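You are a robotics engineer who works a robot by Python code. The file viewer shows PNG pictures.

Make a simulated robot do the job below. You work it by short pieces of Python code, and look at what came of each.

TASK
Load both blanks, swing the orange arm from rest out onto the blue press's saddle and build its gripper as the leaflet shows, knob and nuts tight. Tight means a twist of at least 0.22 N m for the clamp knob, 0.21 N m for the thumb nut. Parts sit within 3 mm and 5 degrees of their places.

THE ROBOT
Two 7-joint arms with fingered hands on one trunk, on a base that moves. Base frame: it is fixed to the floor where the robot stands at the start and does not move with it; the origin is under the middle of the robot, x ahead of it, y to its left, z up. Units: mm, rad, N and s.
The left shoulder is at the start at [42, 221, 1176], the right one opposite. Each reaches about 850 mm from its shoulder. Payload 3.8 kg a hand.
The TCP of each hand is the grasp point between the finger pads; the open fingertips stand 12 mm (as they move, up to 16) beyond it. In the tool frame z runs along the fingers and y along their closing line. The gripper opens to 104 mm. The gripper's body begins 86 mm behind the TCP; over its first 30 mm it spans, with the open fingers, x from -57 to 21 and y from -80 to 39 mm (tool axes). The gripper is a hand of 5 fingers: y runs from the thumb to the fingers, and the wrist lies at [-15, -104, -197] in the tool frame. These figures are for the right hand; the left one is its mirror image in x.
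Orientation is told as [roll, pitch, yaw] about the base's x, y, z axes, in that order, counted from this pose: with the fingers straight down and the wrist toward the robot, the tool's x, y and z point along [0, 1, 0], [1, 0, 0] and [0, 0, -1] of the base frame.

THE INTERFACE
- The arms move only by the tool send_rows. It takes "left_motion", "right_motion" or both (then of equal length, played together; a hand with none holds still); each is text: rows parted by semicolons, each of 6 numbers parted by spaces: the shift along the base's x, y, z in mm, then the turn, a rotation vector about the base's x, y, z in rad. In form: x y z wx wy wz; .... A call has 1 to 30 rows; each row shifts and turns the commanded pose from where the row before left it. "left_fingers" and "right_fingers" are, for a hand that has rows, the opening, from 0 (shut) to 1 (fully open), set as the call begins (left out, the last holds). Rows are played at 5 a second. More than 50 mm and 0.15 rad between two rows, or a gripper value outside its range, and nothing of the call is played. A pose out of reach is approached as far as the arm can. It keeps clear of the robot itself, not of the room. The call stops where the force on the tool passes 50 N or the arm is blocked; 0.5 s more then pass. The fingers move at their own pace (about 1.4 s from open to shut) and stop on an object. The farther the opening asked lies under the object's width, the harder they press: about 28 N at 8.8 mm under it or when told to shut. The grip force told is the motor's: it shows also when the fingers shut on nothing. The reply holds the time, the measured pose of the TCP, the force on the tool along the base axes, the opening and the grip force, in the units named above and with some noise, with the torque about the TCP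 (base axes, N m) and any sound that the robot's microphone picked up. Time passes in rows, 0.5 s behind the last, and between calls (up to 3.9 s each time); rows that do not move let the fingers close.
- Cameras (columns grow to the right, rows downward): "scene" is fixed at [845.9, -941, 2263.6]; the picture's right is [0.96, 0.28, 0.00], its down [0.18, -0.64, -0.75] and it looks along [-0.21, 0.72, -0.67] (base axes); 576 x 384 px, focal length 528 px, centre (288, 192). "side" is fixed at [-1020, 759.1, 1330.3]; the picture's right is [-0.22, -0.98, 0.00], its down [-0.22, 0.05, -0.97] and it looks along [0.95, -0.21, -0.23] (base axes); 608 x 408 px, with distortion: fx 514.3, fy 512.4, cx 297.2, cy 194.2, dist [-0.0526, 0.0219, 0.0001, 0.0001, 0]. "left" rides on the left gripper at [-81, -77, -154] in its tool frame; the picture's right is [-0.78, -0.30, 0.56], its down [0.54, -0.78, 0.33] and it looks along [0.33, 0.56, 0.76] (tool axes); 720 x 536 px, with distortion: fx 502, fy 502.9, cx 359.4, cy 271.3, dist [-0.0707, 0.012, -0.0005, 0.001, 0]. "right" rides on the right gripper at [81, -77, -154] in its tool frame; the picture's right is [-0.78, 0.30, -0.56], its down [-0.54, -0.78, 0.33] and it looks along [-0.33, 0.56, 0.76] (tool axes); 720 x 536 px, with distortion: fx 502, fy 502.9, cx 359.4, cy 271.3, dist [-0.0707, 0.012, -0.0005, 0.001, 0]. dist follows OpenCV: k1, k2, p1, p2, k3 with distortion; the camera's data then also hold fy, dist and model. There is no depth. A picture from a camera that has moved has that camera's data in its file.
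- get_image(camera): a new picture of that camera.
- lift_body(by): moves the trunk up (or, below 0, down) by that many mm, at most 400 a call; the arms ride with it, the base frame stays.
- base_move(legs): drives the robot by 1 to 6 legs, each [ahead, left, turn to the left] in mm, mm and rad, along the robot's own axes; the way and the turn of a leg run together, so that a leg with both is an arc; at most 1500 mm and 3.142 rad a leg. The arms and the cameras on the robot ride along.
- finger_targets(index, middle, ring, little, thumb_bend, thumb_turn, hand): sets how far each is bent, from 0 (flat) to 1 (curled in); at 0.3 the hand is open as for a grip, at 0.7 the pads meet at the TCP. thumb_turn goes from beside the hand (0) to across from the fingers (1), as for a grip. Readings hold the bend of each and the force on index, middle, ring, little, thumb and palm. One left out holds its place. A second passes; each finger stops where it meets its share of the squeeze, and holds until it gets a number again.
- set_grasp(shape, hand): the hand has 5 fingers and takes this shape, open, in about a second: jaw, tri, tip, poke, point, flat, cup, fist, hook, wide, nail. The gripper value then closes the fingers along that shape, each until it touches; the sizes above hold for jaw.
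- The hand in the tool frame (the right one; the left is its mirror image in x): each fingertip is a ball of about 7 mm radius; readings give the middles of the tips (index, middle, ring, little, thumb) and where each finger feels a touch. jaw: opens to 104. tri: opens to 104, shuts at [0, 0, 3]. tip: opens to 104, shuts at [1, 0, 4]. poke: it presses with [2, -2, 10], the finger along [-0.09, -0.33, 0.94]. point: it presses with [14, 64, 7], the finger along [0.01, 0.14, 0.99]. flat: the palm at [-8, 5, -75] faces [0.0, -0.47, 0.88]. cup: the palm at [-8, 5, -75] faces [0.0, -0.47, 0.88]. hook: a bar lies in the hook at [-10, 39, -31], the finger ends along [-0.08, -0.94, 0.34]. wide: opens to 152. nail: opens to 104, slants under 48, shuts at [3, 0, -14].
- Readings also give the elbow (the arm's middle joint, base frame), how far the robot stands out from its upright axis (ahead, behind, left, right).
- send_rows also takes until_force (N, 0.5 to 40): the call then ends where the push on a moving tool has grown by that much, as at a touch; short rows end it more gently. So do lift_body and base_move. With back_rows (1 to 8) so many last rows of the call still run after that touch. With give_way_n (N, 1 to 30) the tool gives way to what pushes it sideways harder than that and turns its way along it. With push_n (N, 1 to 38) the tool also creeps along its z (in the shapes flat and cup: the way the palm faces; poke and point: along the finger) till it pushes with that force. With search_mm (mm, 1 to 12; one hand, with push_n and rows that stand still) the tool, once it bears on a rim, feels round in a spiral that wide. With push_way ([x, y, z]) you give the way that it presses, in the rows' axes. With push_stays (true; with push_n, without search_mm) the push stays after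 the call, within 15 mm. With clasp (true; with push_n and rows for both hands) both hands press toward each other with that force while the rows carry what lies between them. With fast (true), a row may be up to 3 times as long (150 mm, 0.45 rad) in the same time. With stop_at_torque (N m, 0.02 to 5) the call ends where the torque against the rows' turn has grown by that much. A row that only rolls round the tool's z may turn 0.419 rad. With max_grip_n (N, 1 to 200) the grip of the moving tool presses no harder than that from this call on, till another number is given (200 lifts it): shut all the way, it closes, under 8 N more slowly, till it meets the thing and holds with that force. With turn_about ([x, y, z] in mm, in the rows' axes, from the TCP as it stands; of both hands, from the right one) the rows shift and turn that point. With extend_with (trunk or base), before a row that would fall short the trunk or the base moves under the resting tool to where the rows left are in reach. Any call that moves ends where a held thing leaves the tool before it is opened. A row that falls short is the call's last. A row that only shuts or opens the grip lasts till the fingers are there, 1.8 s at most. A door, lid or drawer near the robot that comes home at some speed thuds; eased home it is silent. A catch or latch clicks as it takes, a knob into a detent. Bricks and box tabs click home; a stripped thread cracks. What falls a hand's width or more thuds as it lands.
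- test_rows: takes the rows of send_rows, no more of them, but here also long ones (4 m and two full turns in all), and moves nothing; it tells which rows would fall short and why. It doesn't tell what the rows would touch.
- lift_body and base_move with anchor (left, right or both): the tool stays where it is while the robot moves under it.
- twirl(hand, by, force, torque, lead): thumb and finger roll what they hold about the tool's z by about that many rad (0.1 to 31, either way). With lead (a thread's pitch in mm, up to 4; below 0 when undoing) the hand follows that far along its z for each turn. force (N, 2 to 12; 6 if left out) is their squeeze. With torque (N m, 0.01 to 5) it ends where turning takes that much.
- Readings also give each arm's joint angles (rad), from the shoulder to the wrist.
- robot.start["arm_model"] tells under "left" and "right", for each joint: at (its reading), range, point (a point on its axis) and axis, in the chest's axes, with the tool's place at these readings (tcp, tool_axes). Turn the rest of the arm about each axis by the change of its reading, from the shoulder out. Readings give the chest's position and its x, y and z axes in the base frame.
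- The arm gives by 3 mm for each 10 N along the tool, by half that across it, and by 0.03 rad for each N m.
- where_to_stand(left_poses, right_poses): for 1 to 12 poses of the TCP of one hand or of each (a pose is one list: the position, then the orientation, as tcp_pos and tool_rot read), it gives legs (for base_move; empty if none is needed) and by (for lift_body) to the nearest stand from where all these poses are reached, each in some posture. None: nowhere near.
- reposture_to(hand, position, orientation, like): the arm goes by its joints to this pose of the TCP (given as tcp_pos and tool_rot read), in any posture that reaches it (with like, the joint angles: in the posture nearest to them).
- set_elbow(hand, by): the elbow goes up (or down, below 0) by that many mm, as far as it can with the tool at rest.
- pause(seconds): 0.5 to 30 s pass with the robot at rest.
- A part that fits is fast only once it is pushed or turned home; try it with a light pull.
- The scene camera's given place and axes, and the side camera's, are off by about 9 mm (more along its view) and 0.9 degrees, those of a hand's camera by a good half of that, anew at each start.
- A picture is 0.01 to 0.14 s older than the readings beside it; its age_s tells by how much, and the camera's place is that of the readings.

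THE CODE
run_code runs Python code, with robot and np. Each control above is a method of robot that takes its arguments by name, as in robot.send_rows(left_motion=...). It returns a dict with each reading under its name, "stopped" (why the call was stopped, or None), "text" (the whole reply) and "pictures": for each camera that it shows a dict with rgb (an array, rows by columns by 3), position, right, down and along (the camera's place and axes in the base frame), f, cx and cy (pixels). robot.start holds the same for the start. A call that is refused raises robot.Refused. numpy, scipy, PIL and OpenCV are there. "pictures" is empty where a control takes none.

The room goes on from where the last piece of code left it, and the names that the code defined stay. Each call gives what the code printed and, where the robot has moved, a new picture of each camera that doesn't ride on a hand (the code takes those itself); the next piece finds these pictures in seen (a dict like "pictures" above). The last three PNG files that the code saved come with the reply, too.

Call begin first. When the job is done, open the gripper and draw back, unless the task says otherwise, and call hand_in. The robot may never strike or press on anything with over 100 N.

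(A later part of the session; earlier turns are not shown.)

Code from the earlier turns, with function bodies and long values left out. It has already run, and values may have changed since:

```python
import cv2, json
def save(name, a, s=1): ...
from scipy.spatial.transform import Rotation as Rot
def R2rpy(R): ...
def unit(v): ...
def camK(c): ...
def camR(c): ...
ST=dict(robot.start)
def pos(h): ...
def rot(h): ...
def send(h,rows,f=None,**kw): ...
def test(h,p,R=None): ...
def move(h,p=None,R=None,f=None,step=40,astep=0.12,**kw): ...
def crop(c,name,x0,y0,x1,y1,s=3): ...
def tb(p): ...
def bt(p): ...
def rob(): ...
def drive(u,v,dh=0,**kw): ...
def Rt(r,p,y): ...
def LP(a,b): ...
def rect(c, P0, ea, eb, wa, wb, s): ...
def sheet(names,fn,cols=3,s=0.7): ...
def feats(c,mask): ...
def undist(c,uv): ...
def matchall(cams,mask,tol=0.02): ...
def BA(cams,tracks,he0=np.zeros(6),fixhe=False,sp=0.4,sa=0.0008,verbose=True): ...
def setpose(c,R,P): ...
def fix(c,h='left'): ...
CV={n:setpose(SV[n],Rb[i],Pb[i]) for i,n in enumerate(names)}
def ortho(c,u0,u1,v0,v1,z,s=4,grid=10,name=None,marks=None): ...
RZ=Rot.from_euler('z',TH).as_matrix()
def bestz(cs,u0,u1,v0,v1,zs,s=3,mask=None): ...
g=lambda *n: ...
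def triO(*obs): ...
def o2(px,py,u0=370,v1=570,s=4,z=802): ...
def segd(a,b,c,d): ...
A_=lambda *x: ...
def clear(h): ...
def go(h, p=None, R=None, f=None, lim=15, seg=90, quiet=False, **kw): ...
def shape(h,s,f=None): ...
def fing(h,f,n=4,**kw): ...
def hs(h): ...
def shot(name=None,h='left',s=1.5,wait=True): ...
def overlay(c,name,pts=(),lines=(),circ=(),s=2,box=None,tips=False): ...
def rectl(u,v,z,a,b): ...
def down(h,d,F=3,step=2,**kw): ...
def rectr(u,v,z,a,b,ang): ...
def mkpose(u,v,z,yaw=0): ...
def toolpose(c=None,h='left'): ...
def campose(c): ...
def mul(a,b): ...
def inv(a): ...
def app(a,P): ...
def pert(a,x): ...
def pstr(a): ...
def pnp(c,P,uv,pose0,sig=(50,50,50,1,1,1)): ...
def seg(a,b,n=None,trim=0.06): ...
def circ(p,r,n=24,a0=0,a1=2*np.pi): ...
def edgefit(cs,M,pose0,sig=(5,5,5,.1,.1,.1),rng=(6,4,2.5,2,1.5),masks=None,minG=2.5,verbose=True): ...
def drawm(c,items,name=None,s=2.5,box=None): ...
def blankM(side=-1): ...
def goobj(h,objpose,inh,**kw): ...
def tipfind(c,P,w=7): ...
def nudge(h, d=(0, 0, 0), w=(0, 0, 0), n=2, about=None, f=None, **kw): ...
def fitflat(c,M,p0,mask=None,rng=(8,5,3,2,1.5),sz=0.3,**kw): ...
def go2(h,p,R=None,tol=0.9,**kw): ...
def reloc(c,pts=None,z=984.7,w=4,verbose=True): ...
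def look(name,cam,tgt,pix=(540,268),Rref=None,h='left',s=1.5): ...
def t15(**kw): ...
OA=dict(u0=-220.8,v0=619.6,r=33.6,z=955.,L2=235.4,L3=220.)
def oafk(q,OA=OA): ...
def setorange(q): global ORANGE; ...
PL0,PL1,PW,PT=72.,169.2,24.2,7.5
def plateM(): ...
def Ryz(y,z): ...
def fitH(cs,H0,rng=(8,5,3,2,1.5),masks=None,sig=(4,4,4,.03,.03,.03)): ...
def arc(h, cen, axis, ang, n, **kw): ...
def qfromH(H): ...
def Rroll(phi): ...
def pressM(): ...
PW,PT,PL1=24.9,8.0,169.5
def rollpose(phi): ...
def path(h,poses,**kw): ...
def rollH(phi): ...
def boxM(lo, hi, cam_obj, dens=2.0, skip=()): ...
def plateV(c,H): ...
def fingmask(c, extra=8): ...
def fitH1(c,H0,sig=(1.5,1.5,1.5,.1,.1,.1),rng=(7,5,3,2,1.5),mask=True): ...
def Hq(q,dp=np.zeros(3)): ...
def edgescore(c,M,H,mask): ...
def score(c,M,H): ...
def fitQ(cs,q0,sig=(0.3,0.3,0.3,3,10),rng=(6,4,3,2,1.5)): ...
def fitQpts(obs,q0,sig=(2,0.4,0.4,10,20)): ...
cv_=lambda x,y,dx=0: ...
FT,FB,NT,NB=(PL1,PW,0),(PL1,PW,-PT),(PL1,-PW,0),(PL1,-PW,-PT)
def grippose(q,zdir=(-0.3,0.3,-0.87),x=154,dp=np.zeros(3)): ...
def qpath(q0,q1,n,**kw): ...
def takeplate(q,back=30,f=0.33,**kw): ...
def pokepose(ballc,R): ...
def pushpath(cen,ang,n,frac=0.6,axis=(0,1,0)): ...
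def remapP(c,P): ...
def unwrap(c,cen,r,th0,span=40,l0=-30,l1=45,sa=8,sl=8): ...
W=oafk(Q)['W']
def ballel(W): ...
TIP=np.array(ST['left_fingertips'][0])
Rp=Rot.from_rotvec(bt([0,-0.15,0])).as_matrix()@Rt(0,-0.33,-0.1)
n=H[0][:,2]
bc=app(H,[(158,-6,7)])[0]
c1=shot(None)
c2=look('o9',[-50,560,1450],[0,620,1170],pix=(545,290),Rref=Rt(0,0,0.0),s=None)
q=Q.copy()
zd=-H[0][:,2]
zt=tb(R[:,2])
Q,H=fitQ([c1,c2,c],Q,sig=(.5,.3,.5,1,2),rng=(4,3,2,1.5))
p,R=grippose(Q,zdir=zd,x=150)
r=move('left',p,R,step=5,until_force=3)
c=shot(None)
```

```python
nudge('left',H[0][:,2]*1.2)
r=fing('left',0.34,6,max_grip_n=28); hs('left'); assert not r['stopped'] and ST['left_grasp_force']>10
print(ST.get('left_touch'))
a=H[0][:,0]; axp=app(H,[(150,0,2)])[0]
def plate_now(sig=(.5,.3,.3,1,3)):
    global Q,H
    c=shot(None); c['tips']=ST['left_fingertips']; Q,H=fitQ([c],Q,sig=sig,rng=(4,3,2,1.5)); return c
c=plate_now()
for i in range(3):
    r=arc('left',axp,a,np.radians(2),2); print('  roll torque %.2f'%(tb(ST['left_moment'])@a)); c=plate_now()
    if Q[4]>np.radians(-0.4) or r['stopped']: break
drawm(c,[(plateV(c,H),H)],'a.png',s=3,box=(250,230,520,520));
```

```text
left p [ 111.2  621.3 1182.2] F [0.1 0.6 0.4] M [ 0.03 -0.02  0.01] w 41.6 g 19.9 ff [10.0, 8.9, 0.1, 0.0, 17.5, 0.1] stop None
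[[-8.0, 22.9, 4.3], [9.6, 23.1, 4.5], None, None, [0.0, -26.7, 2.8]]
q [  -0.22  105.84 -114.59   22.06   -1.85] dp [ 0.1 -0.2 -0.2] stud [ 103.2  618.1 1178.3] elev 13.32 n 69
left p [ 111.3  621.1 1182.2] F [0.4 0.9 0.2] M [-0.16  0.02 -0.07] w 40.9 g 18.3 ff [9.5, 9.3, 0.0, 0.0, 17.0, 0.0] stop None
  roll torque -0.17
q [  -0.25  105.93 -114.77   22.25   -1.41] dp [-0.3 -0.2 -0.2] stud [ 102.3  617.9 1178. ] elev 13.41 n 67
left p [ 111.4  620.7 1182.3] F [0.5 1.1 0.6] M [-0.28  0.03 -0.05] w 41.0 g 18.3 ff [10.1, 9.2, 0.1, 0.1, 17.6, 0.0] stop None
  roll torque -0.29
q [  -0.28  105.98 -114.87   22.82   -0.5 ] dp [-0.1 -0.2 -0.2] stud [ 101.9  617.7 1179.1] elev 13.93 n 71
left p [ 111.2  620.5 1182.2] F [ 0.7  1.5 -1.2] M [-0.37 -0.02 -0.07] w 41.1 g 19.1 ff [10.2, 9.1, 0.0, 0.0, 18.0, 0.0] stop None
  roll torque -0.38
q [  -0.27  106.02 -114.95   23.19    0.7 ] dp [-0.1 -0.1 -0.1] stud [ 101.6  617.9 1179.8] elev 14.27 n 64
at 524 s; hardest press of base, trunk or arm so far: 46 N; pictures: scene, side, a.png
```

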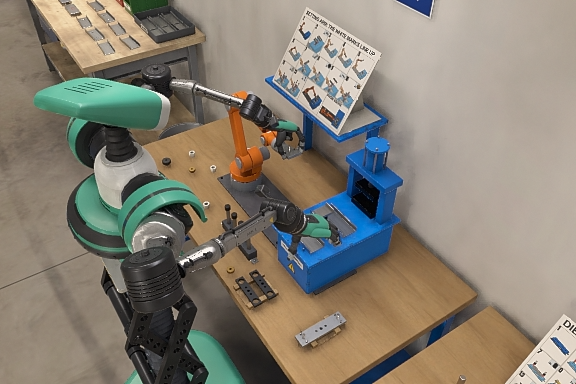

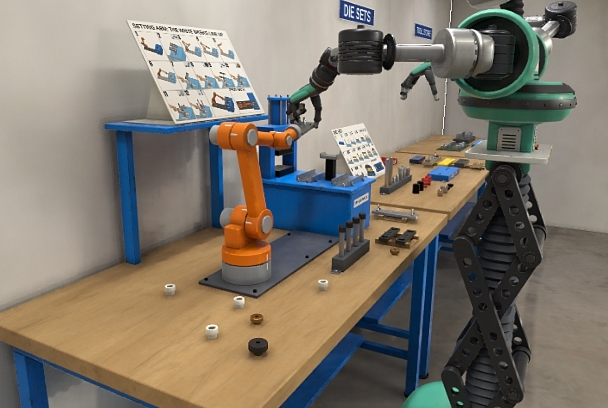

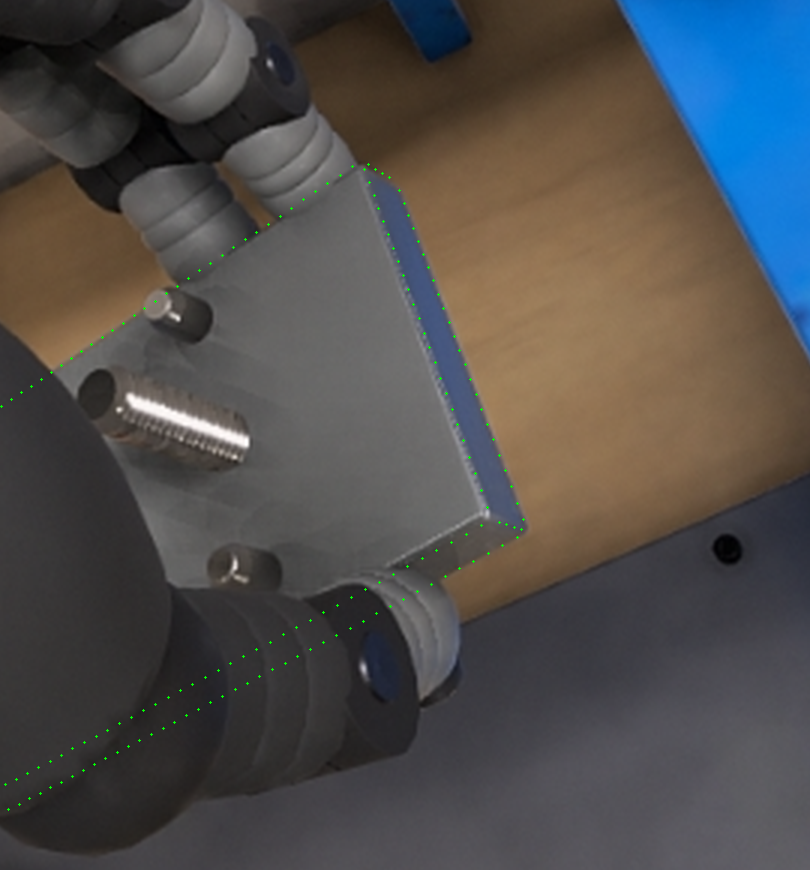

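```python
r=arc('left',axp,a,np.radians(-4),2)
n=H[0][:,2]; moved=0
for i in range(8):
    nudge('left',-n*1.0,n=1); f=tb(ST['left_force'])@n; print(i,f.round(1),tb(pos('left')).round(1))
    if f>4.0: moved+=1
    if moved>=3: break
nudge('left',n*1.5,n=1)
fing('left',0.68,4)
go('left',tb(pos('left'))+n*60,step=15,quiet=True)
c1=shot(None); c1['tips']=ST['left_fingertips']
c2=look('o9',[-60,560,1450],[0,620,1170],pix=(545,330),Rref=Rt(0,0,0.0),s=None); c2['tips']=ST['left_fingertips']
Q,H=fitQ([c1,c2],Q,sig=(1,.3,.5,3,5)); setorange(Q)
def unwrap(c,cen,r,th0,span=40,l0=-30,l1=45,sa=8,sl=8):
    TH_,L_=np.meshgrid(np.radians(th0+span-np.arange(2*span*sa)/sa),l1-np.arange((l1-l0)*sl)/sl)
    P=np.array(cen)+np.stack([r*np.cos(TH_),L_,r*np.sin(TH_)],-1); im=remapP(c,P)
    w=np.clip(im[...,2].astype(float)-140,0,None)*(im[...,0]>=im[...,2]); rows=w.sum(1); width=(w>20).sum(1)/sa; on=(rows>300)&(width<13)
    lab=np.cumsum(np.r_[0,np.diff(on.astype(int))>0]); res=[]
    for k in np.unique(lab[on]):
        ii=np.where(on&(lab==k))[0]
        if len(ii)>4*sl:
            ii=ii[sl:-sl]; ww=w[ii].sum(0); res.append((round(float(L_[ii,0].mean()),1),round(float(np.degrees((ww*TH_[0]).sum()/ww.sum())),2),round(float((ww>0.5*ww.max()).sum()/sa),1)))
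    d=np.array(tb(c['position']))-cen; print('view angle %.1f'%np.degrees(np.arctan2(d[2],d[0])),res)
    return im
save('a.png',unwrap(c2,oafk(Q)['W'],24.3,103,25))
```

```text
left p [ 111.2  621.4 1182.5] F [ 0.7 -0.2  0.2] M [0.02 0.03 0.12] w 41.1 g 18.2 ff [9.9, 8.6, 0.0, 0.0, 19.2, 0.0] stop None
0 -0.5 [ 111.   620.6 1182.2]
1 0.8 [ 111.2  620.6 1182.1]
2 0.3 [ 111.4  620.5 1181.9]
3 5.4 [ 112.   619.2 1181.3]
4 5.0 [ 112.   619.1 1180.8]
5 4.1 [ 111.3  619.9 1180.7]
o9 tcp [ -85.  620. 1271.] [-0.303  0.112 -0.109]
left at [ -84.7  619.7 1271.5] err 0.8 0.009 clear (175, 'wrist-orange2') elb [-290.  248. 1394.] q [1.642, 1.052, -1.417, 1.536, 1.644, -1.19, 0.487]
q [  -0.08  106.16 -115.45   21.37   -0.87] dp [-0.4  0.3 -0.2] stud [ 101.7  619.4 1173. ] elev 12.08 n 207
view angle 93.9 [(27.9, 97.67, 8.4), (7.2, 98.98, 8.4)]
at 536 s; hardest press of base, trunk or arm so far: 46 N; pictures: scene, side, a.png
```

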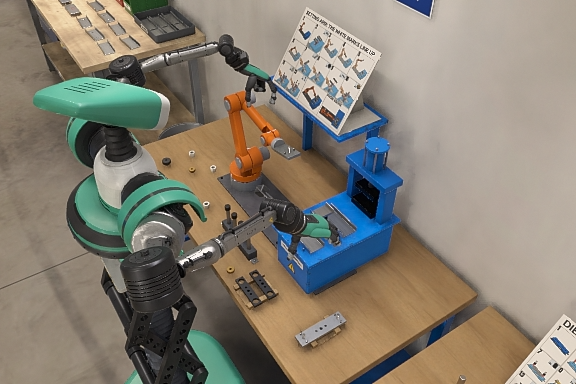

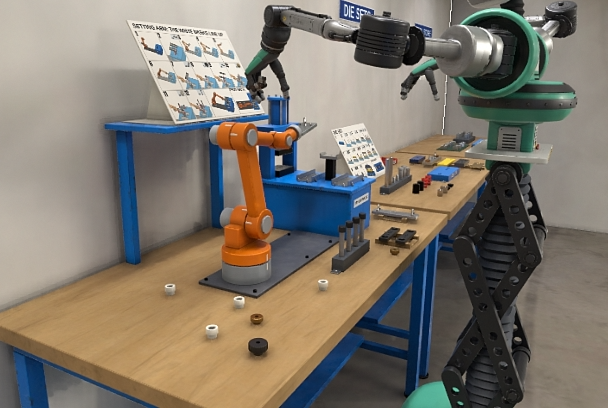

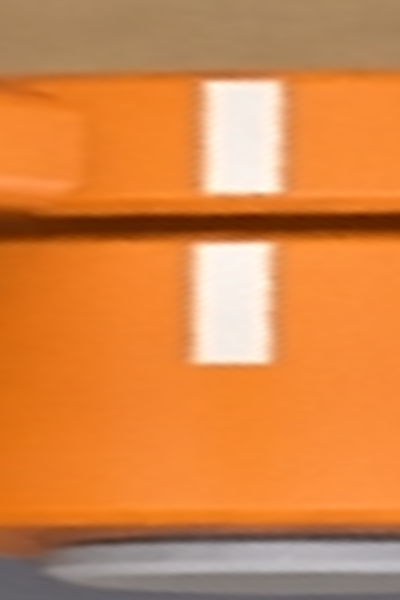

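```python
go('left',[-100,480,1290],Rt(0,-0.3,0.1),step=25,quiet=True)
drive(150,-120)
ca=look('s1',[-60,200,1290],[-20,600,1140],pix=(540,268),Rref=Rt(-0.3,-0.9,0.3),s=1.5); ca['tips']=ST['left_fingertips']
cb=look('s2',[-200,180,1230],[-170,600,1080],pix=(540,268),Rref=Rt(-0.3,-0.9,0.3),s=1.5); cb['tips']=ST['left_fingertips']
```

```text
drive (array([ 152.789, -116.372]), np.float64(0.006661331148775651)) None
s1 tcp [-115.  367. 1216.] [-0.315 -0.747  0.153]
left at [-114.5  366.1 1214.7] err 2.0 0.012 clear (306, 'wrist-orange2') elb [-360.  -88. 1368.] q [1.379, 1.597, -1.73, 2.349, -0.312, -0.668, 2.012]
s2 tcp [-260.  346. 1159.] [-0.309 -0.764  0.174]
left at [-261.1  345.7 1162.2] err 3.0 0.006 clear (310, 'wrist-orange2') elb [-358. -154. 1372.] q [1.414, 1.817, -1.925, 2.079, -1.155, -0.398, 2.793]
at 546 s; hardest press of base, trunk or arm so far: 46 N; pictures: scene, side, s1.png, s2.png
```

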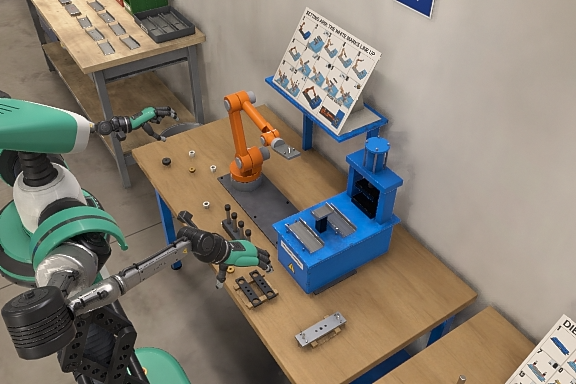

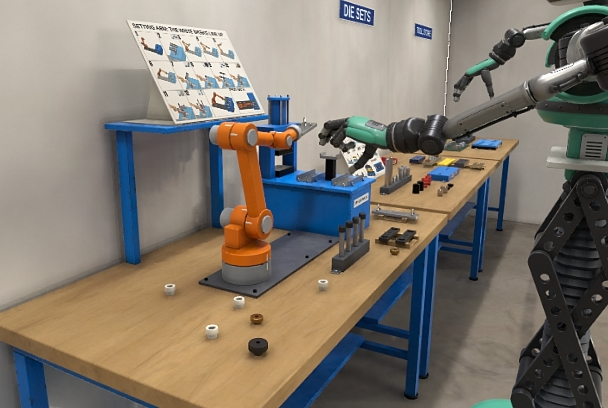

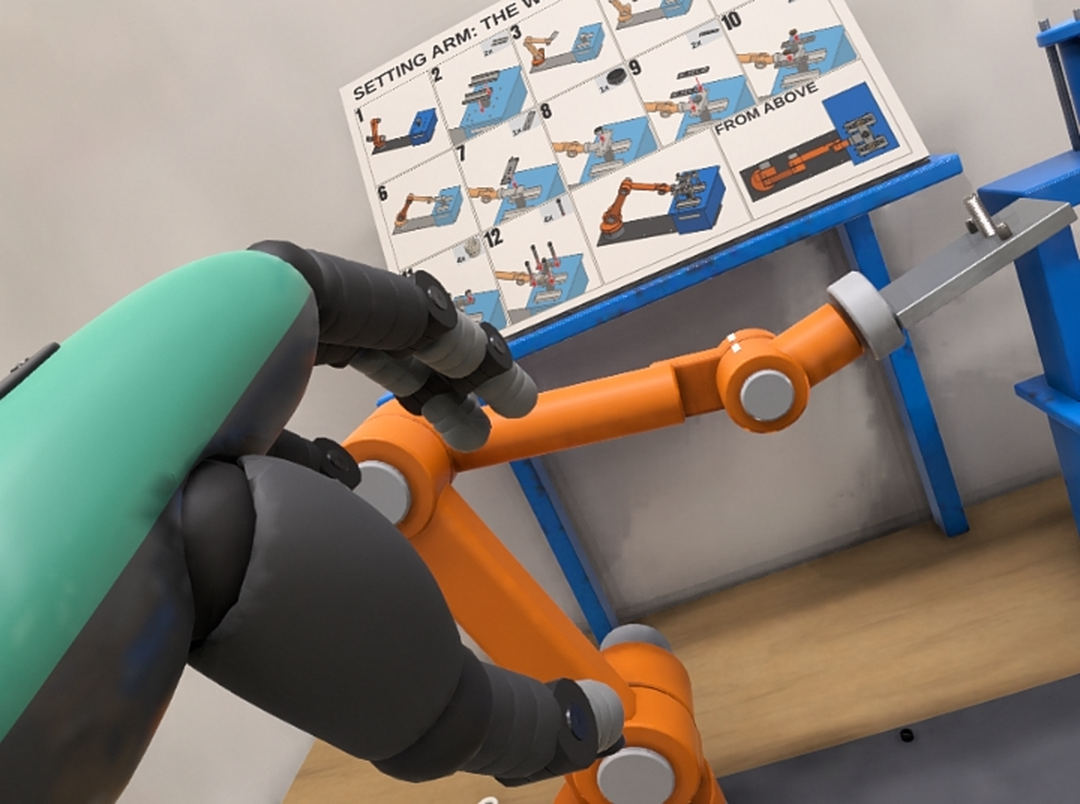

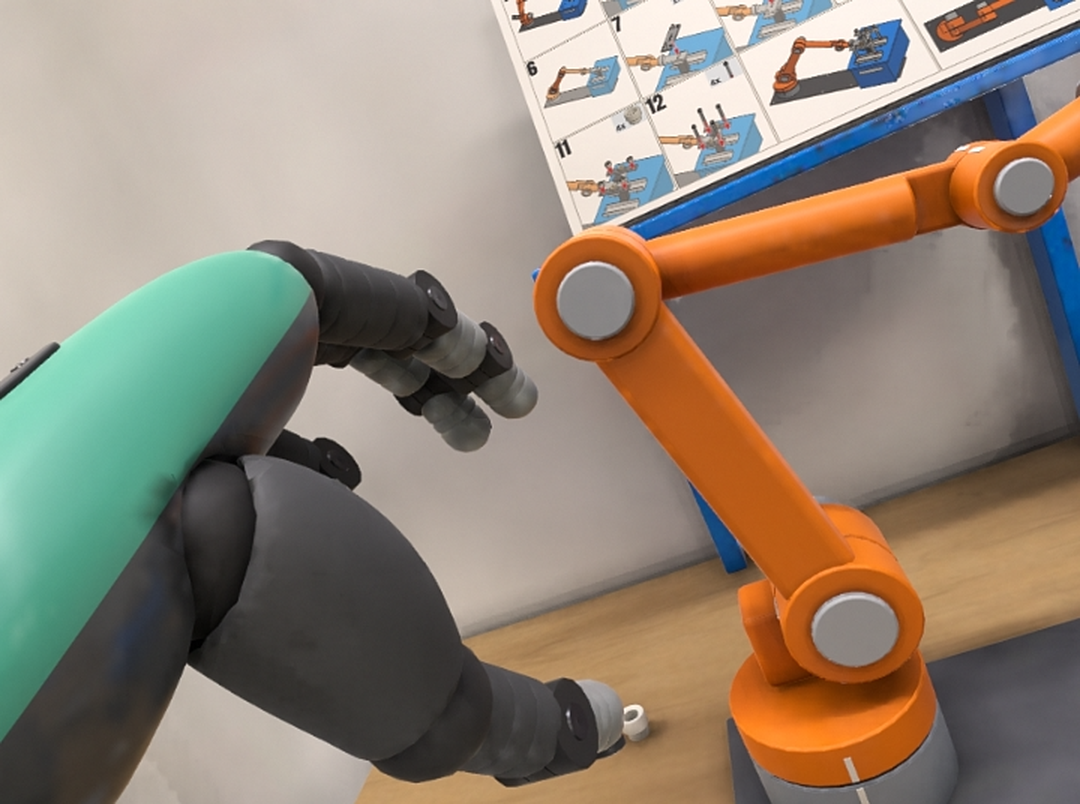

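```python
def capfit(cs,c0,r0,axis=1):
    # circle in a plane v=const, several views
    def M_(r):
        t=np.linspace(0,2*np.pi,48,endpoint=False); return np.c_[r*np.cos(t),0*t,r*np.sin(t),-np.sin(t),0*t,np.cos(t)]
    best=None
    for r in r0:
        po=edgefit(cs,M_(r),(np.eye(3),np.array(c0,float)),sig=(5,5,5,1e-4,1e-4,1e-4),rng=(3,2,1.5,1.2),masks=[fingmask(c) for c in cs],verbose=False)
        s=sum(score(c,M_(r),po) for c in cs)
        if best is None or s>best[0]: best=(s,r,po[1])
    return best
Sx=t15(s1=(636,781),s2=(855,630),o6=(883,393)); Ex=t15(s1=(373,497),s2=(595,301)); Wx=t15(s1=(766,395),s2=(1025,186),o8=((1296-924)/2.2*1.5+450,673/2.2*1.5+90))
print(Sx,Ex,Wx)
print(capfit([ca,cb,CV['o6']],Sx[0],np.arange(20,27,1.)),capfit([ca,cb],Ex[0],np.arange(17,23,1.)),capfit([ca,cb,CV['o9']],Wx[0],np.arange(12,17,1.)))
Q,H=fitQ([c1,c2,ca],Q,sig=(1,1,1,3,5))
save('a.png',rect(ca,[-80,595,1220],[1,0,0],[0,0,-1],220,110,7))
drawm(ca,[(plateV(ca,H),H)],'b.png',s=5,box=(460,110,720,300));
```

```text
(array([-191.784,  574.678,  949.806]), [0.7, 0.3, 0.8]) (array([-253.478,  572.393, 1181.707]), [0.3, 0.3]) (array([ -36.468,  595.766, 1147.493]), [0.4, 0.7, 0.4])
(np.float64(49.56325357292897), np.float64(24.0), array([-192.277,  573.64 ,  950.407])) (np.float64(17.819820154613122), np.float64(20.0), array([-252.781,  568.863, 1182.039])) (np.float64(43.685441401759405), np.float64(14.0), array([ -36.355,  595.55 , 1147.708]))
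q [  -0.06  106.23 -115.34   21.71   -4.16] dp [0.  0.2 0. ] stud [ 101.7  619.3 1175. ] elev 12.61 n 312
at 546 s; hardest press of base, trunk or arm so far: 46 N; pictures: a.png, b.png
```

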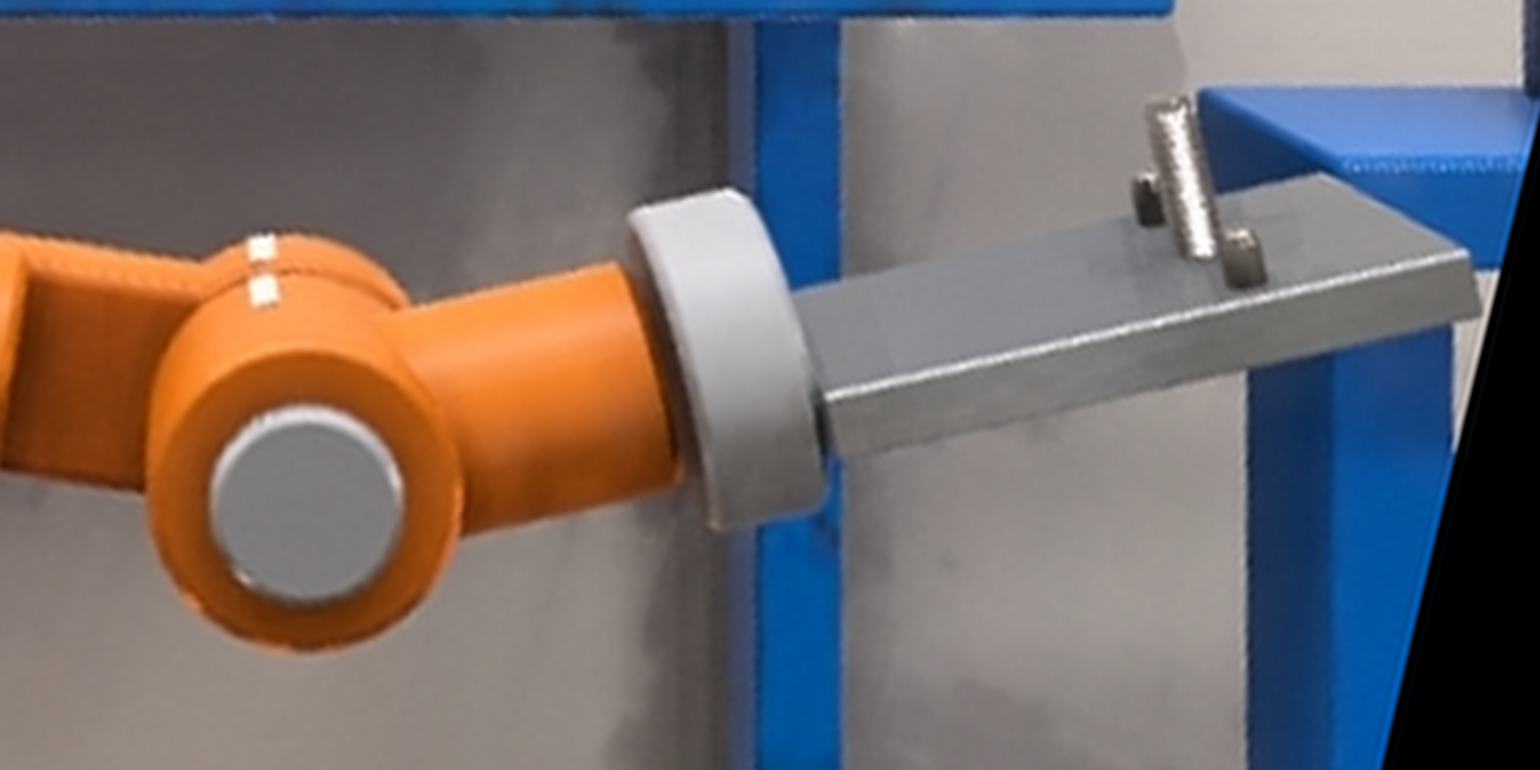

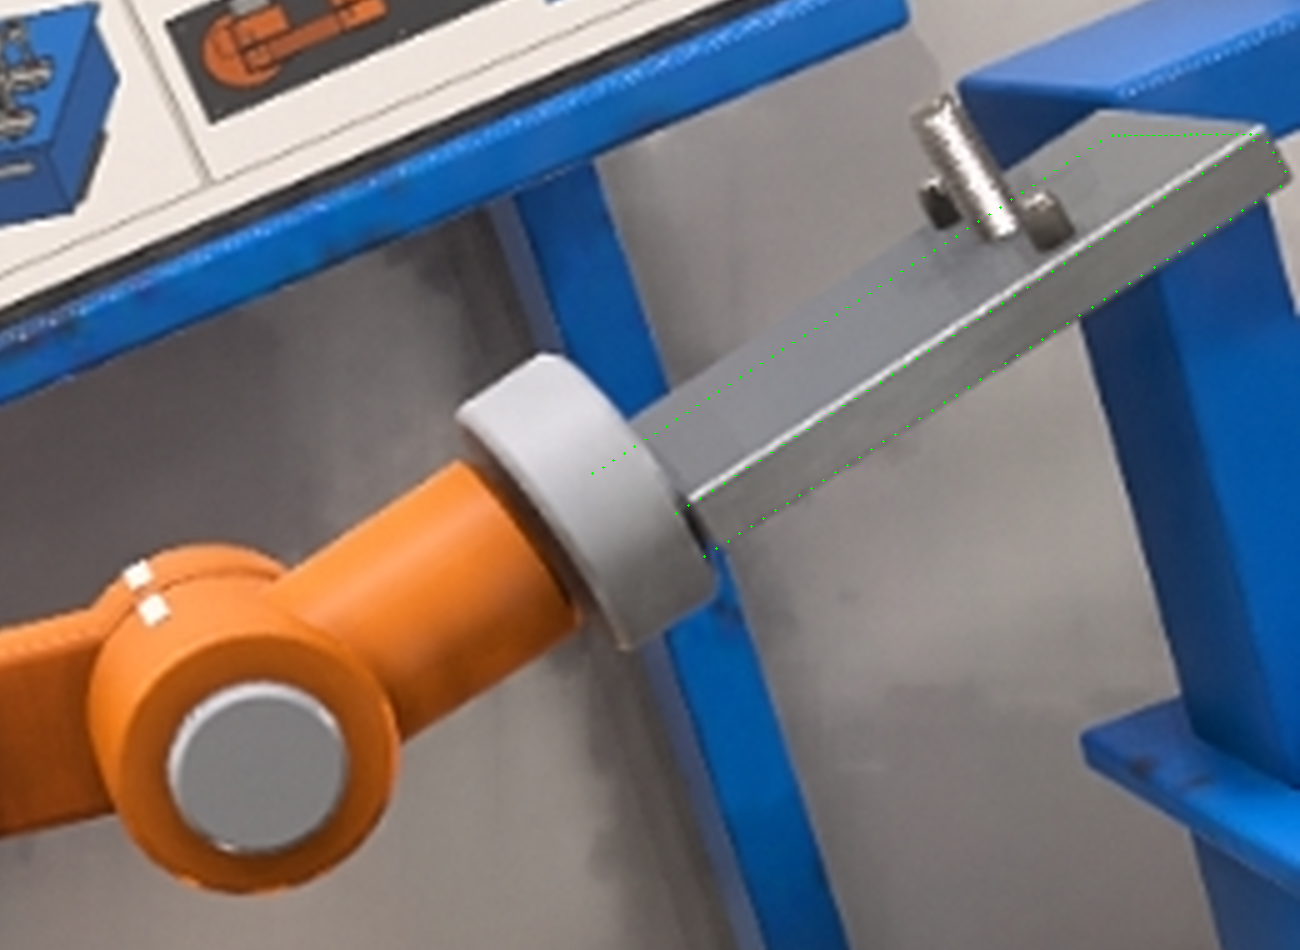

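```python
OA.update(u0=-222.0,r=30.0,z=950.2,L2=239.8,L3=219.7,e=1.5); PT=9.3; PL1=169.0; PL0=75; XS=140.0
Q=np.radians([0,104.8,-113.8,21.7,-0.8])
Q,H=fitQ([c1,c2,ca],Q,sig=(.3,.3,.3,1,1.5),rng=(2.5,2,1.5)); setorange(Q)
go('left',[-50,320,1300],Rt(0,-0.33,-0.1),step=25)
drive(160,60)
shape('left','poke'); TIP=np.array(ST['left_fingertips'][0])
n=H[0][:,2]; bc=app(H,[(158,-6,7)])[0]; W=oafk(Q)['W']
p,R=pokepose(bc+n*60,Rp); go('left',tb(p),R,step=20,quiet=True)
p,R=pokepose(bc+n*12,Rp); go2('left',tb(p),R,step=10)
r=send('left',[np.r_[bt(-n*1.5),0,0,0]]*14,until_force=1.5); hs('left'); e0=ballel(W)[0]; print(ballel(W),ST['left_fingertips'][0])
for i in range(9):
    r=nudge('left',-n*1.2,n=1); print(ballel(W)[0].round(2),(tb(ST['left_force'])@n).round(1),ST['left_finger forces'][0])
    if ballel(W)[0]<e0-1.75: break
go('left',tb(pos('left'))+n*50,step=15,quiet=True)
c1=shot(None); c1['tips']=ST['left_fingertips']
c2=look('o9',[-60,560,1450],[0,620,1170],pix=(545,330),Rref=Rt(0,0,0.0),s=None); c2['tips']=ST['left_fingertips']
q=Q.copy(); q[3]=np.radians(20.2); Q,H=fitQ([c1,c2],q,sig=(.3,.2,.3,1,1.5),rng=(3,2,1.5))
save('a.png',unwrap(c2,oafk(Q)['W'],24.3,101,25))
```

```text
q [  -0.08  104.69 -113.73   22.07    0.52] dp [ 0.2 -0.1  0. ] stud [ 102.1  619.1 1178. ] elev 13.04 n 283
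left at [ -51.6  319.7 1297. ] err 3.4 0.002 clear (391, 'wrist-orange2') elb [-345.  -16. 1356.] q [1.136, 1.326, -0.846, 2.423, 0.929, -1.274, 0.991]
drive (array([159.977,  58.557]), np.float64(0.0016613311487756466)) None
left at [ 109.   607.4 1202.4] clear (117, 'wrist-orange4') q [1.063, 0.679, -1.1, 1.96, 0.447, -1.223, 1.155]
left p [ 114.1  606.1 1191. ] F [0.1 0.6 0.8] M [ 0.    0.   -0.03] w 0.0 g 0.0 ff [1.1, 0.1, 0.1, 0.1, 0.0, 0.0] stop stopped in row 11 (left hand): the force on the tool changed by as much as was asked; the commanded pose now lies on the row's line, as far along as the tool got
(np.float64(12.024505457130457), np.float64(157.8), np.float64(-11.1)) [-1.9, 1.1, 3.8]
12.09 2.2 2.4
12.15 4.6 4.6
11.61 5.2 4.9
11.41 4.7 4.9
11.04 5.4 4.8
10.55 5.1 4.7
10.2 4.1 4.8
o9 tcp [ -85.  620. 1271.] [-0.303  0.112 -0.109]
left at [ -83.8  620.7 1271.3] err 1.3 0.007 clear (173, 'wrist-orange2') elb [-275.  265. 1338.] q [1.255, 0.897, -0.864, 1.485, 1.367, -1.4, 0.476]
q [  -0.2   104.67 -113.61   20.11   -0.95] dp [ 0.2 -0.6  0.2] stud [ 103.1  617.9 1174. ] elev 11.16 n 209
view angle 94.2 [(25.2, 103.07, 8.4), (4.6, 102.87, 8.4)]
at 573 s; hardest press of base, trunk or arm so far: 46 N; pictures: scene, side, a.png
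```

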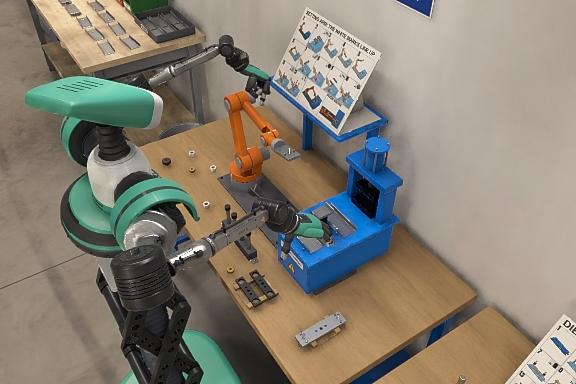

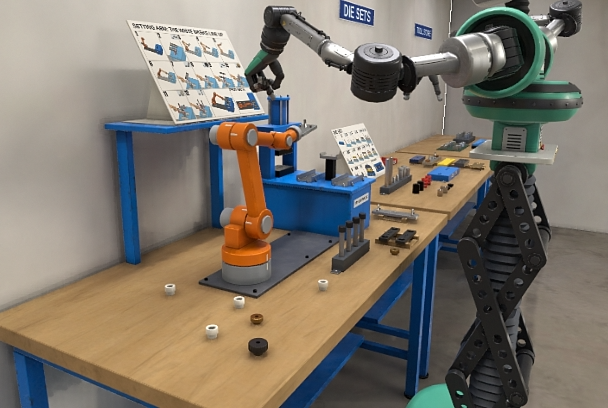

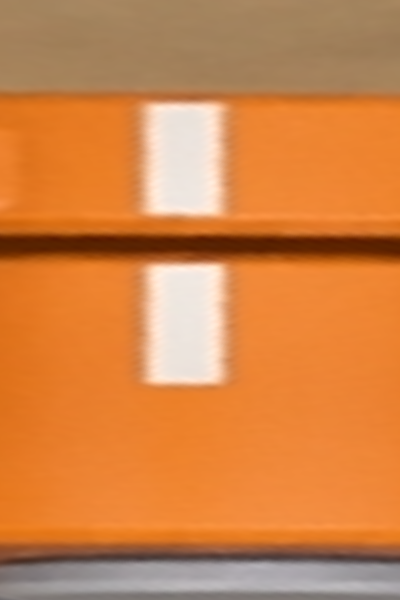

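```python
Q[0]=0; setorange(Q)
def tubepose(q,s=152,tilt=0.5):
    k=oafk(q); d=unit(k['W']-k['E']); l=k['l']; n=np.cross(d,l)
    R=Ryz(n*np.cos(tilt)+l*np.sin(tilt),l*np.cos(tilt)-n*np.sin(tilt))
    return bt(k['E']+d*s+l*19)+R[:,2]*2,R
p,R=tubepose(Q); zt=tb(R[:,2]); print(tb(p),R2rpy(RZ.T@R))
go('left',[-90,520,1290],Rt(0,-0.4,0),step=25,quiet=True)
shape('left','tri',0.66)
drive(130,0)
print(test('left',bt(tb(p)-zt*110),R))
go('left',tb(p)-zt*130,R,step=25)
go('left',tb(p)-zt*55,R,step=20)
c=shot(None); k=oafk(Q)
overlay(c,'a.png',tips=True,pts=[tb(p)],lines=[[k['E']+k['l']*19,k['W']+k['l']*19]],s=1.5);
```

```text
[-102.708  640.355 1157.61 ] [ 0.317 -1.049 -0.277]
drive (array([129.736,   0.398]), np.float64(0.0016613311487756466)) None
every row is in reach
left fingertips at the last pose, as now bent (base frame): [[314.0, 481.0, 1241.0], [301.0, 493.0, 1243.0], [238.0, 447.0, 1233.0], [226.0, 450.0, 1237.0], [272.0, 464.0, 1171.0]]
left at [ -95.   525.5 1218.9] err 2.1 0.005 clear (184, 'wrist-orange2') elb [-356.   91. 1282.] q [0.597, 1.21, -1.042, 2.211, -0.763, -0.96, 1.677]
left at [ -96.3  593.5 1184.4] err 2.8 0.009 clear (124, 'wrist-orange2') elb [-324.  129. 1247.] q [0.665, 1.019, -1.07, 1.902, -0.86, -0.822, 1.758]
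at 584 s; hardest press of base, trunk or arm so far: 46 N; pictures: scene, side, a.png
```

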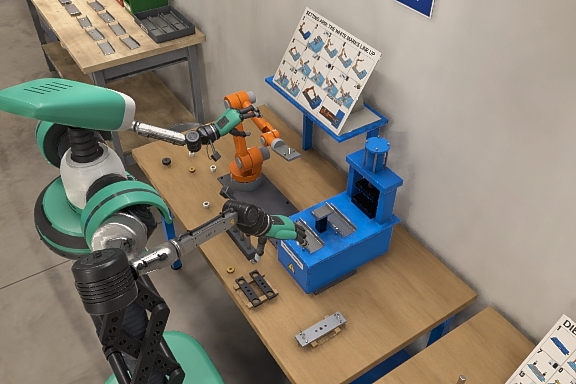

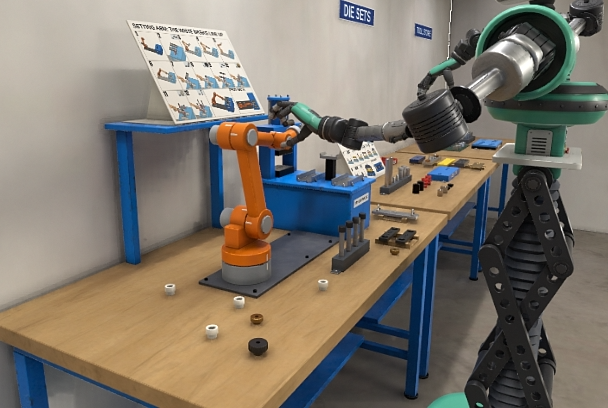

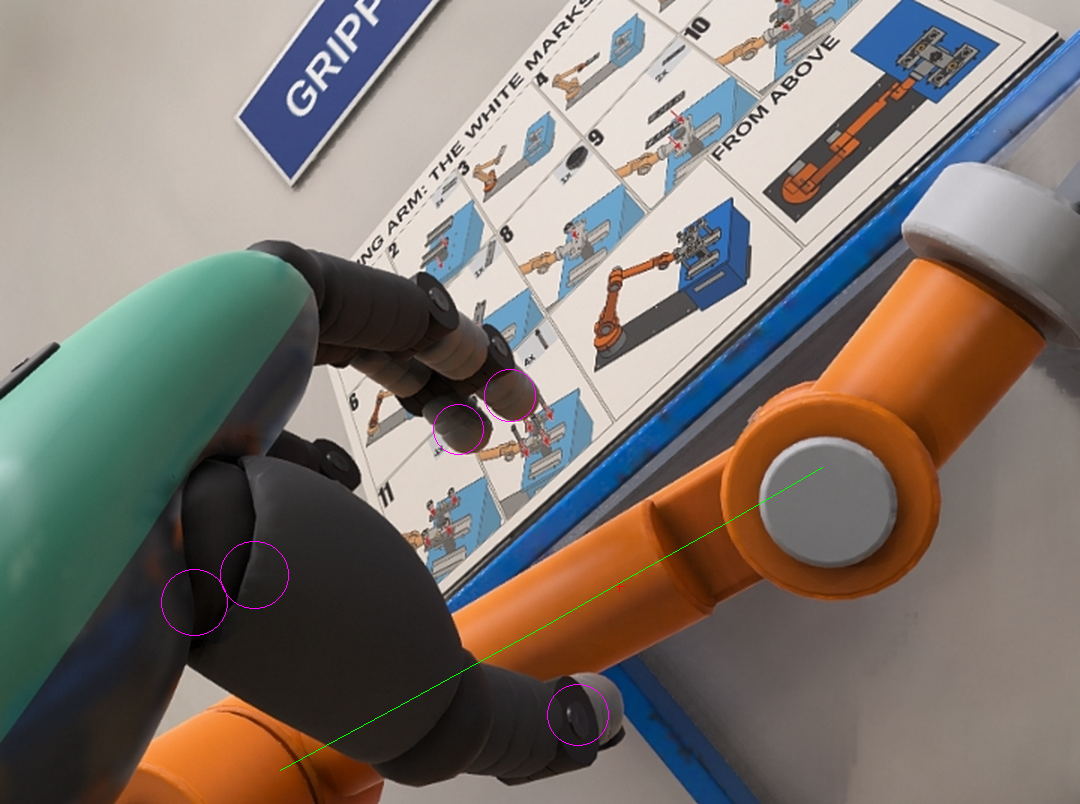

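```python
r=move('left',p,R,step=5,until_force=3); assert not r['stopped']
move('left',p,R)
r=fing('left',0.2,6,max_grip_n=30); hs('left'); print(ST['left_fingertips'],ST.get('left_touch')); assert not r['stopped']
qe=Q.copy()
def elb(q,d,n):
    ps=[]
    for t in np.linspace(0,1,n+1):
        x=q.copy(); x[2]+=d*t; ps.append(tubepose(x))
    r=path('left',ps,until_force=30); return x,r
for i in range(4):
    qe,r=elb(qe,np.radians(2),3); print(ST['left_fingertips'][4])
    if r['stopped']: break
c=shot('a')
```

```text
left p [-104.1  643.  1156.2] F [ 0.5  3.1 -0.9] M [-0.05  0.05  0.02] w 27.6 g 20.8 ff [11.5, 8.1, 0.0, 0.0, 19.3, 0.1] stop None
[[-9.5, 22.7, 4.1], [9.1, 18.9, 4.1], [25.8, -4.8, -64.9], [36.9, -5.7, -70.9], [-0.1, -24.4, 1.4]] [[-9.4, 20.9, -0.5], [9.4, 14.1, 2.2], None, None, [0.2, -20.3, -1.1]]
left p [-103.7  643.4 1156.7] F [-0.9  4.7 -4.8] M [-0.09  0.01  0.06] w 27.1 g 20.5 ff [11.3, 7.9, 0.1, 0.1, 21.2, 0.0] stop None
[0.5, -23.9, 2.9]
left p [-102.   645.  1158.7] F [ -0.7   3.9 -10.6] M [-0.11  0.13 -0.05] w 27.8 g 23.2 ff [11.0, 7.8, 0.0, 0.0, 23.6, 0.0] stop None
[0.8, -24.4, 3.4]
left p [-104.1  645.  1161.6] F [ -3.5   3.6 -15.3] M [0.08 0.04 0.01] w 26.0 g 17.5 ff [6.5, 4.8, 0.0, 0.0, 21.5, 0.0] stop None
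[0.0, -28.2, 3.3]
left p [-105.5  644.7 1163.1] F [ -4.4   4.  -20.3] M [ 0.18 -0.01  0.  ] w 26.6 g 17.9 ff [6.0, 4.5, 0.0, 0.0, 23.0, 0.0] stop None
[1.4, -29.9, 2.5]
at 594 s; hardest press of base, trunk or arm so far: 46 N; pictures: scene, side, a.png
```

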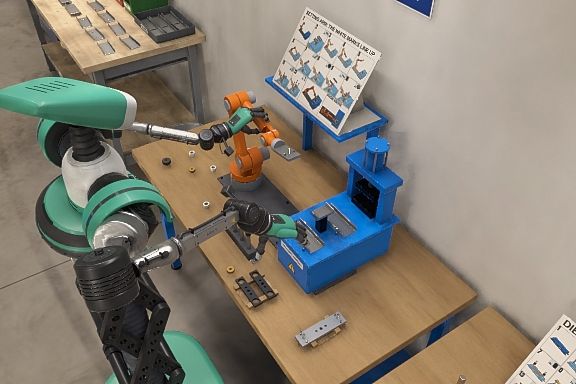

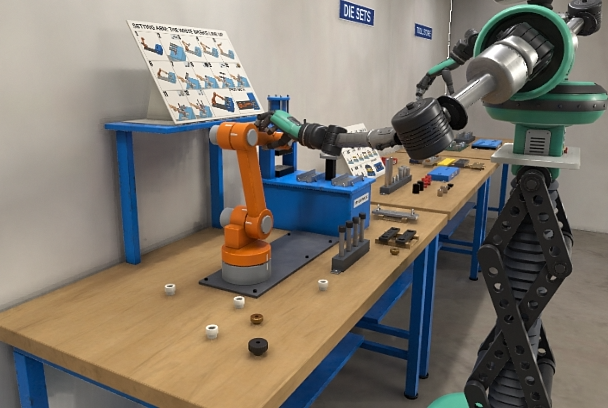

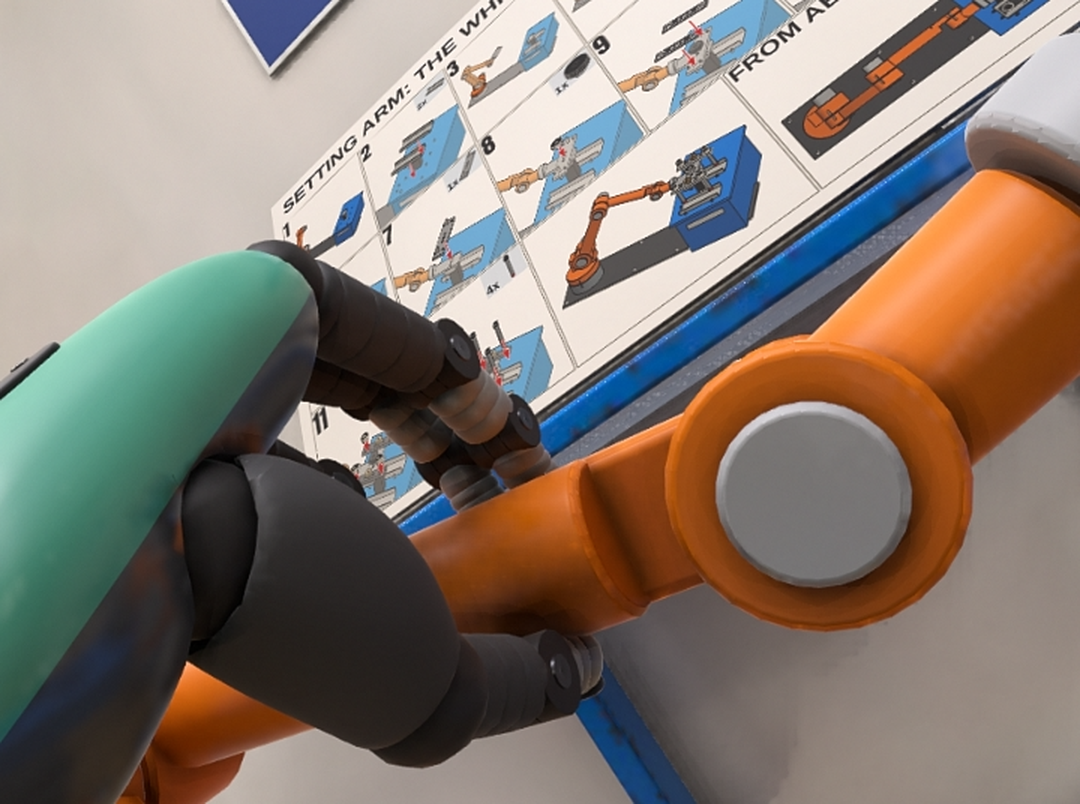

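```python
for i in range(5):
    qe,r=elb(qe,np.radians(1.5),2); print(ST['left_fingertips'][4],np.degrees(qe[2]).round(1))
    if r['stopped'] or np.linalg.norm(ST['left_force'])>31: break
c=shot(None); c['tips']=ST['left_fingertips']
def wcap(c,q,srch=(-12,3)):
    best=None
    t=np.linspace(0,2*np.pi,48,endpoint=False); M_=np.c_[14*np.cos(t),0*t,14*np.sin(t),-np.sin(t),0*t,np.cos(t)]
    for d in np.radians(np.arange(srch[0],srch[1],0.4)):
        x=q.copy(); x[2]+=d; k=oafk(x); po=(np.eye(3),k['W']-k['l']*24); s=score(c,M_,po)
        if best is None or s>best[0]: best=(s,po)
    po=edgefit(c,M_,best[1],sig=(5,0.3,5,1e-4,1e-4,1e-4),rng=(5,3,2,1.5),verbose=False)
    E=oafk(q)['E']; d=po[1]-E; print('wrist cap',po[1].round(1),'forearm elev %.2f len %.1f'%(np.degrees(np.arctan2(d[2],d[0])),np.hypot(d[0],d[2])))
    return po[1]
wcap(c,qe,(-20,3));
```

```text
left p [-104.4  645.  1167. ] F [ -4.4   3.5 -23.7] M [ 0.36  0.02 -0.02] w 26.3 g 17.8 ff [4.9, 2.9, 0.1, 0.0, 26.1, 0.1] stop None
[1.1, -32.9, 4.1] -104.1
left p [-104.6  644.9 1168.3] F [ -3.2   4.4 -27.2] M [ 0.43  0.08 -0.08] w 26.2 g 18.7 ff [2.7, 2.9, 0.1, 0.0, 28.2, 0.1] stop None
[1.9, -35.1, 4.2] -102.6
left p [-103.4  645.  1171. ] F [ -3.2   1.6 -27.5] M [ 0.47  0.07 -0.1 ] w 26.9 g 19.0 ff [0.1, 0.7, 0.1, 0.0, 26.3, 0.0] stop None
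[4.2, -38.0, 3.5] -101.1
left p [-102.8  640.2 1177. ] F [ -3.   -6.1 -26. ] M [ 0.18  0.02 -0.01] w 24.9 g 14.8 ff [0.1, 0.1, 0.1, 0.0, 25.1, 0.0] stop None
[5.6, -41.0, 3.4] -99.6
left p [-103.4  636.1 1171.3] F [ -3.   -5.1 -11.2] M [ 0.11  0.08 -0.01] w 26.7 g 15.2 ff [0.6, 5.0, 0.1, 0.0, 17.4, 0.0] stop stopped in row 1 (left hand): the held thing left the tool; the commanded pose is now the measured one
[5.8, -32.9, 3.1] -98.1
wrist cap [ -35.6  595.2 1146.5] forearm elev -9.32 len 220.0
at 599 s; hardest press of base, trunk or arm so far: 46 N; pictures: scene, side
```

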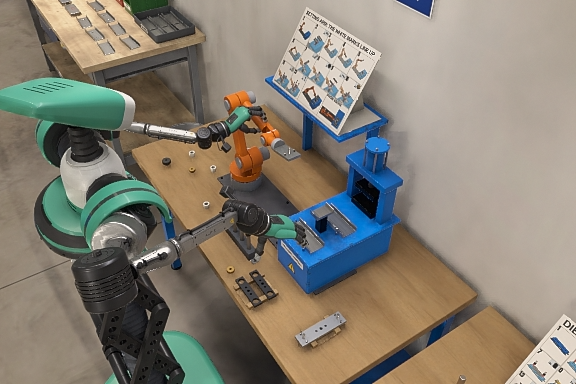

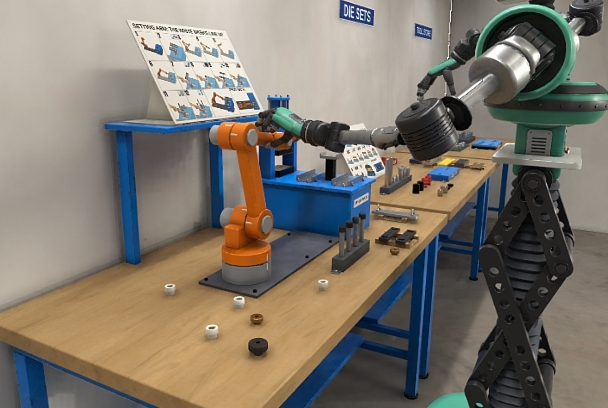

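```python
fing('left',0.7,5); hs('left')
p,R=tubepose(Q); zt=tb(R[:,2])
move('left',p-R[:,2]*10,R,step=8,until_force=5); hs('left')
go('left',tb(p)-zt*130,R,step=15)
c=shot(None); c['tips']=ST['left_fingertips']; Wc=wcap(c,Q,(-3,3))
shape('left','fist'); print(ST['left_fingertips'])
def fistpose(q,gap=0,extra=0.06):
    k=oafk(q); d=unit(k['W']-k['E']); l=k['l']; n=np.cross(d,l)
    t=0.49; R=Ryz(n*np.cos(t)+l*np.sin(t),l*np.cos(t)-n*np.sin(t)); R=Rot.from_rotvec(bt(l)*-extra).as_matrix()@R
    return bt(k['W']+l*3-n*(23+gap))-R@KN,R
KN=np.array([3,36,-80.])
p,R=fistpose(Q,35); print(tb(p),R2rpy(RZ.T@R))
print(test('left',p-bt([0,170,0]),R))
```

```text
left p [-101.4  635.6 1168.1] F [ 0.3 -1.2  0.4] M [-0.04 -0.02  0.  ] w 71.3 g 0.0 ff [0.0, 0.0, 0.1, 0.0, 0.1, 0.0] stop None
left p [-102.1  634.3 1173.6] F [-0.   0.8 -0.1] M [-0.02  0.01 -0.01] w 71.3 g 0.0 ff [0.1, 0.0, 0.1, 0.0, 0.0, 0.0] stop None
left at [ -95.1  525.5 1218.8] err 2.2 0.006 clear (184, 'wrist-orange2') elb [-353.   90. 1280.] q [0.569, 1.208, -1.021, 2.206, -0.785, -0.948, 1.695]
wrist cap [ -35.4  595.4 1147.2] forearm elev -9.13 len 220.1
[[-5.5, -5.9, -54.9], [10.0, -6.9, -54.5], [25.8, -11.3, -55.9], [39.2, -11.3, -60.8], [-21.6, 22.2, -19.6]]
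[ -48.373  676.244 1021.356] [ 0.202 -1.072 -0.178]
every row is in reach
left fingertips at the last pose, as now bent (base frame): [[270.0, 371.0, 1040.0], [257.0, 379.0, 1040.0], [244.0, 387.0, 1039.0], [232.0, 393.0, 1043.0], [311.0, 392.0, 1047.0]]
at 609 s; hardest press of base, trunk or arm so far: 46 N; pictures: scene, side
```

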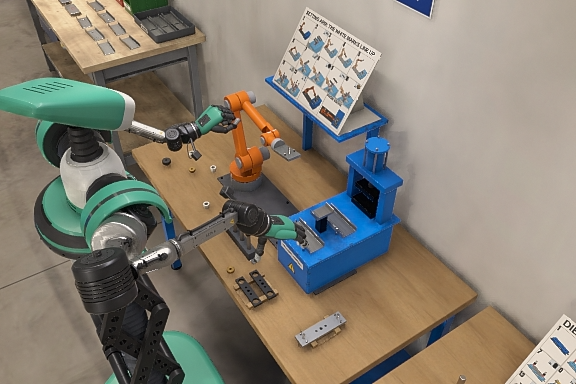

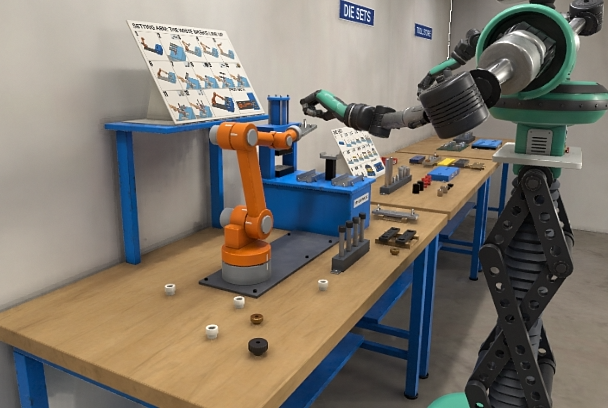

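```python
p,R=fistpose(Q,22)
go('left',tb(p)+[0,-175,90],R,step=25)
go('left',tb(p)+[0,-170,0],R,step=25)
r=move('left',p,R,step=6,until_force=4); hs('left'); assert not r['stopped']
move('left',p,R); print(clear('left'))
k=oafk(Q); n=np.cross(unit(k['W']-k['E']),k['l'])
r=send('left',[np.r_[bt(n*2),0,0,0]]*20,until_force=3); hs('left')
print('drum bottom in tool frame',rot('left').T@(bt(k['W']+k['l']*3-n*23)-pos('left')))
crop(robot.get_image(camera='side')['pictures']['side'],'a.png',200,90,420,240,6)
```

```text
left at [ -46.4  500.3 1126. ] err 2.0 0.006 clear (212, 'wrist-orange4') elb [-324.   98. 1220.] q [0.452, 0.998, -1.159, 2.072, -1.072, -1.075, 1.824]
left at [ -48.2  505.4 1034. ] err 2.1 0.004 clear (187, 'wrist-box4') elb [-291.  101. 1186.] q [0.403, 0.853, -1.237, 1.768, -1.297, -1.086, 2.04]
left p [ -45.9  676.7 1035.1] F [ 1.2 -0.  -0.7] M [0.   0.   0.04] w 0.0 g 0.0 ff [0.0, 0.0, 0.0, 0.1, 0.0, 0.0] stop None
(77, 'wrist-orange4')
left p [ -42.5  675.7 1051.9] F [-0.8 -0.4 -1. ] M [ 0.06  0.   -0.06] w 0.0 g 0.0 ff [0.1, 1.0, 0.1, 0.0, 0.0, 0.1] stop stopped in row 11 (left hand): the force on the tool changed by as much as was asked; the commanded pose now lies on the row's line, as far along as the tool got
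drum bottom in tool frame [  3.587  39.792 -81.395]
at 623 s; hardest press of base, trunk or arm so far: 46 N; pictures: scene, side, a.png
```

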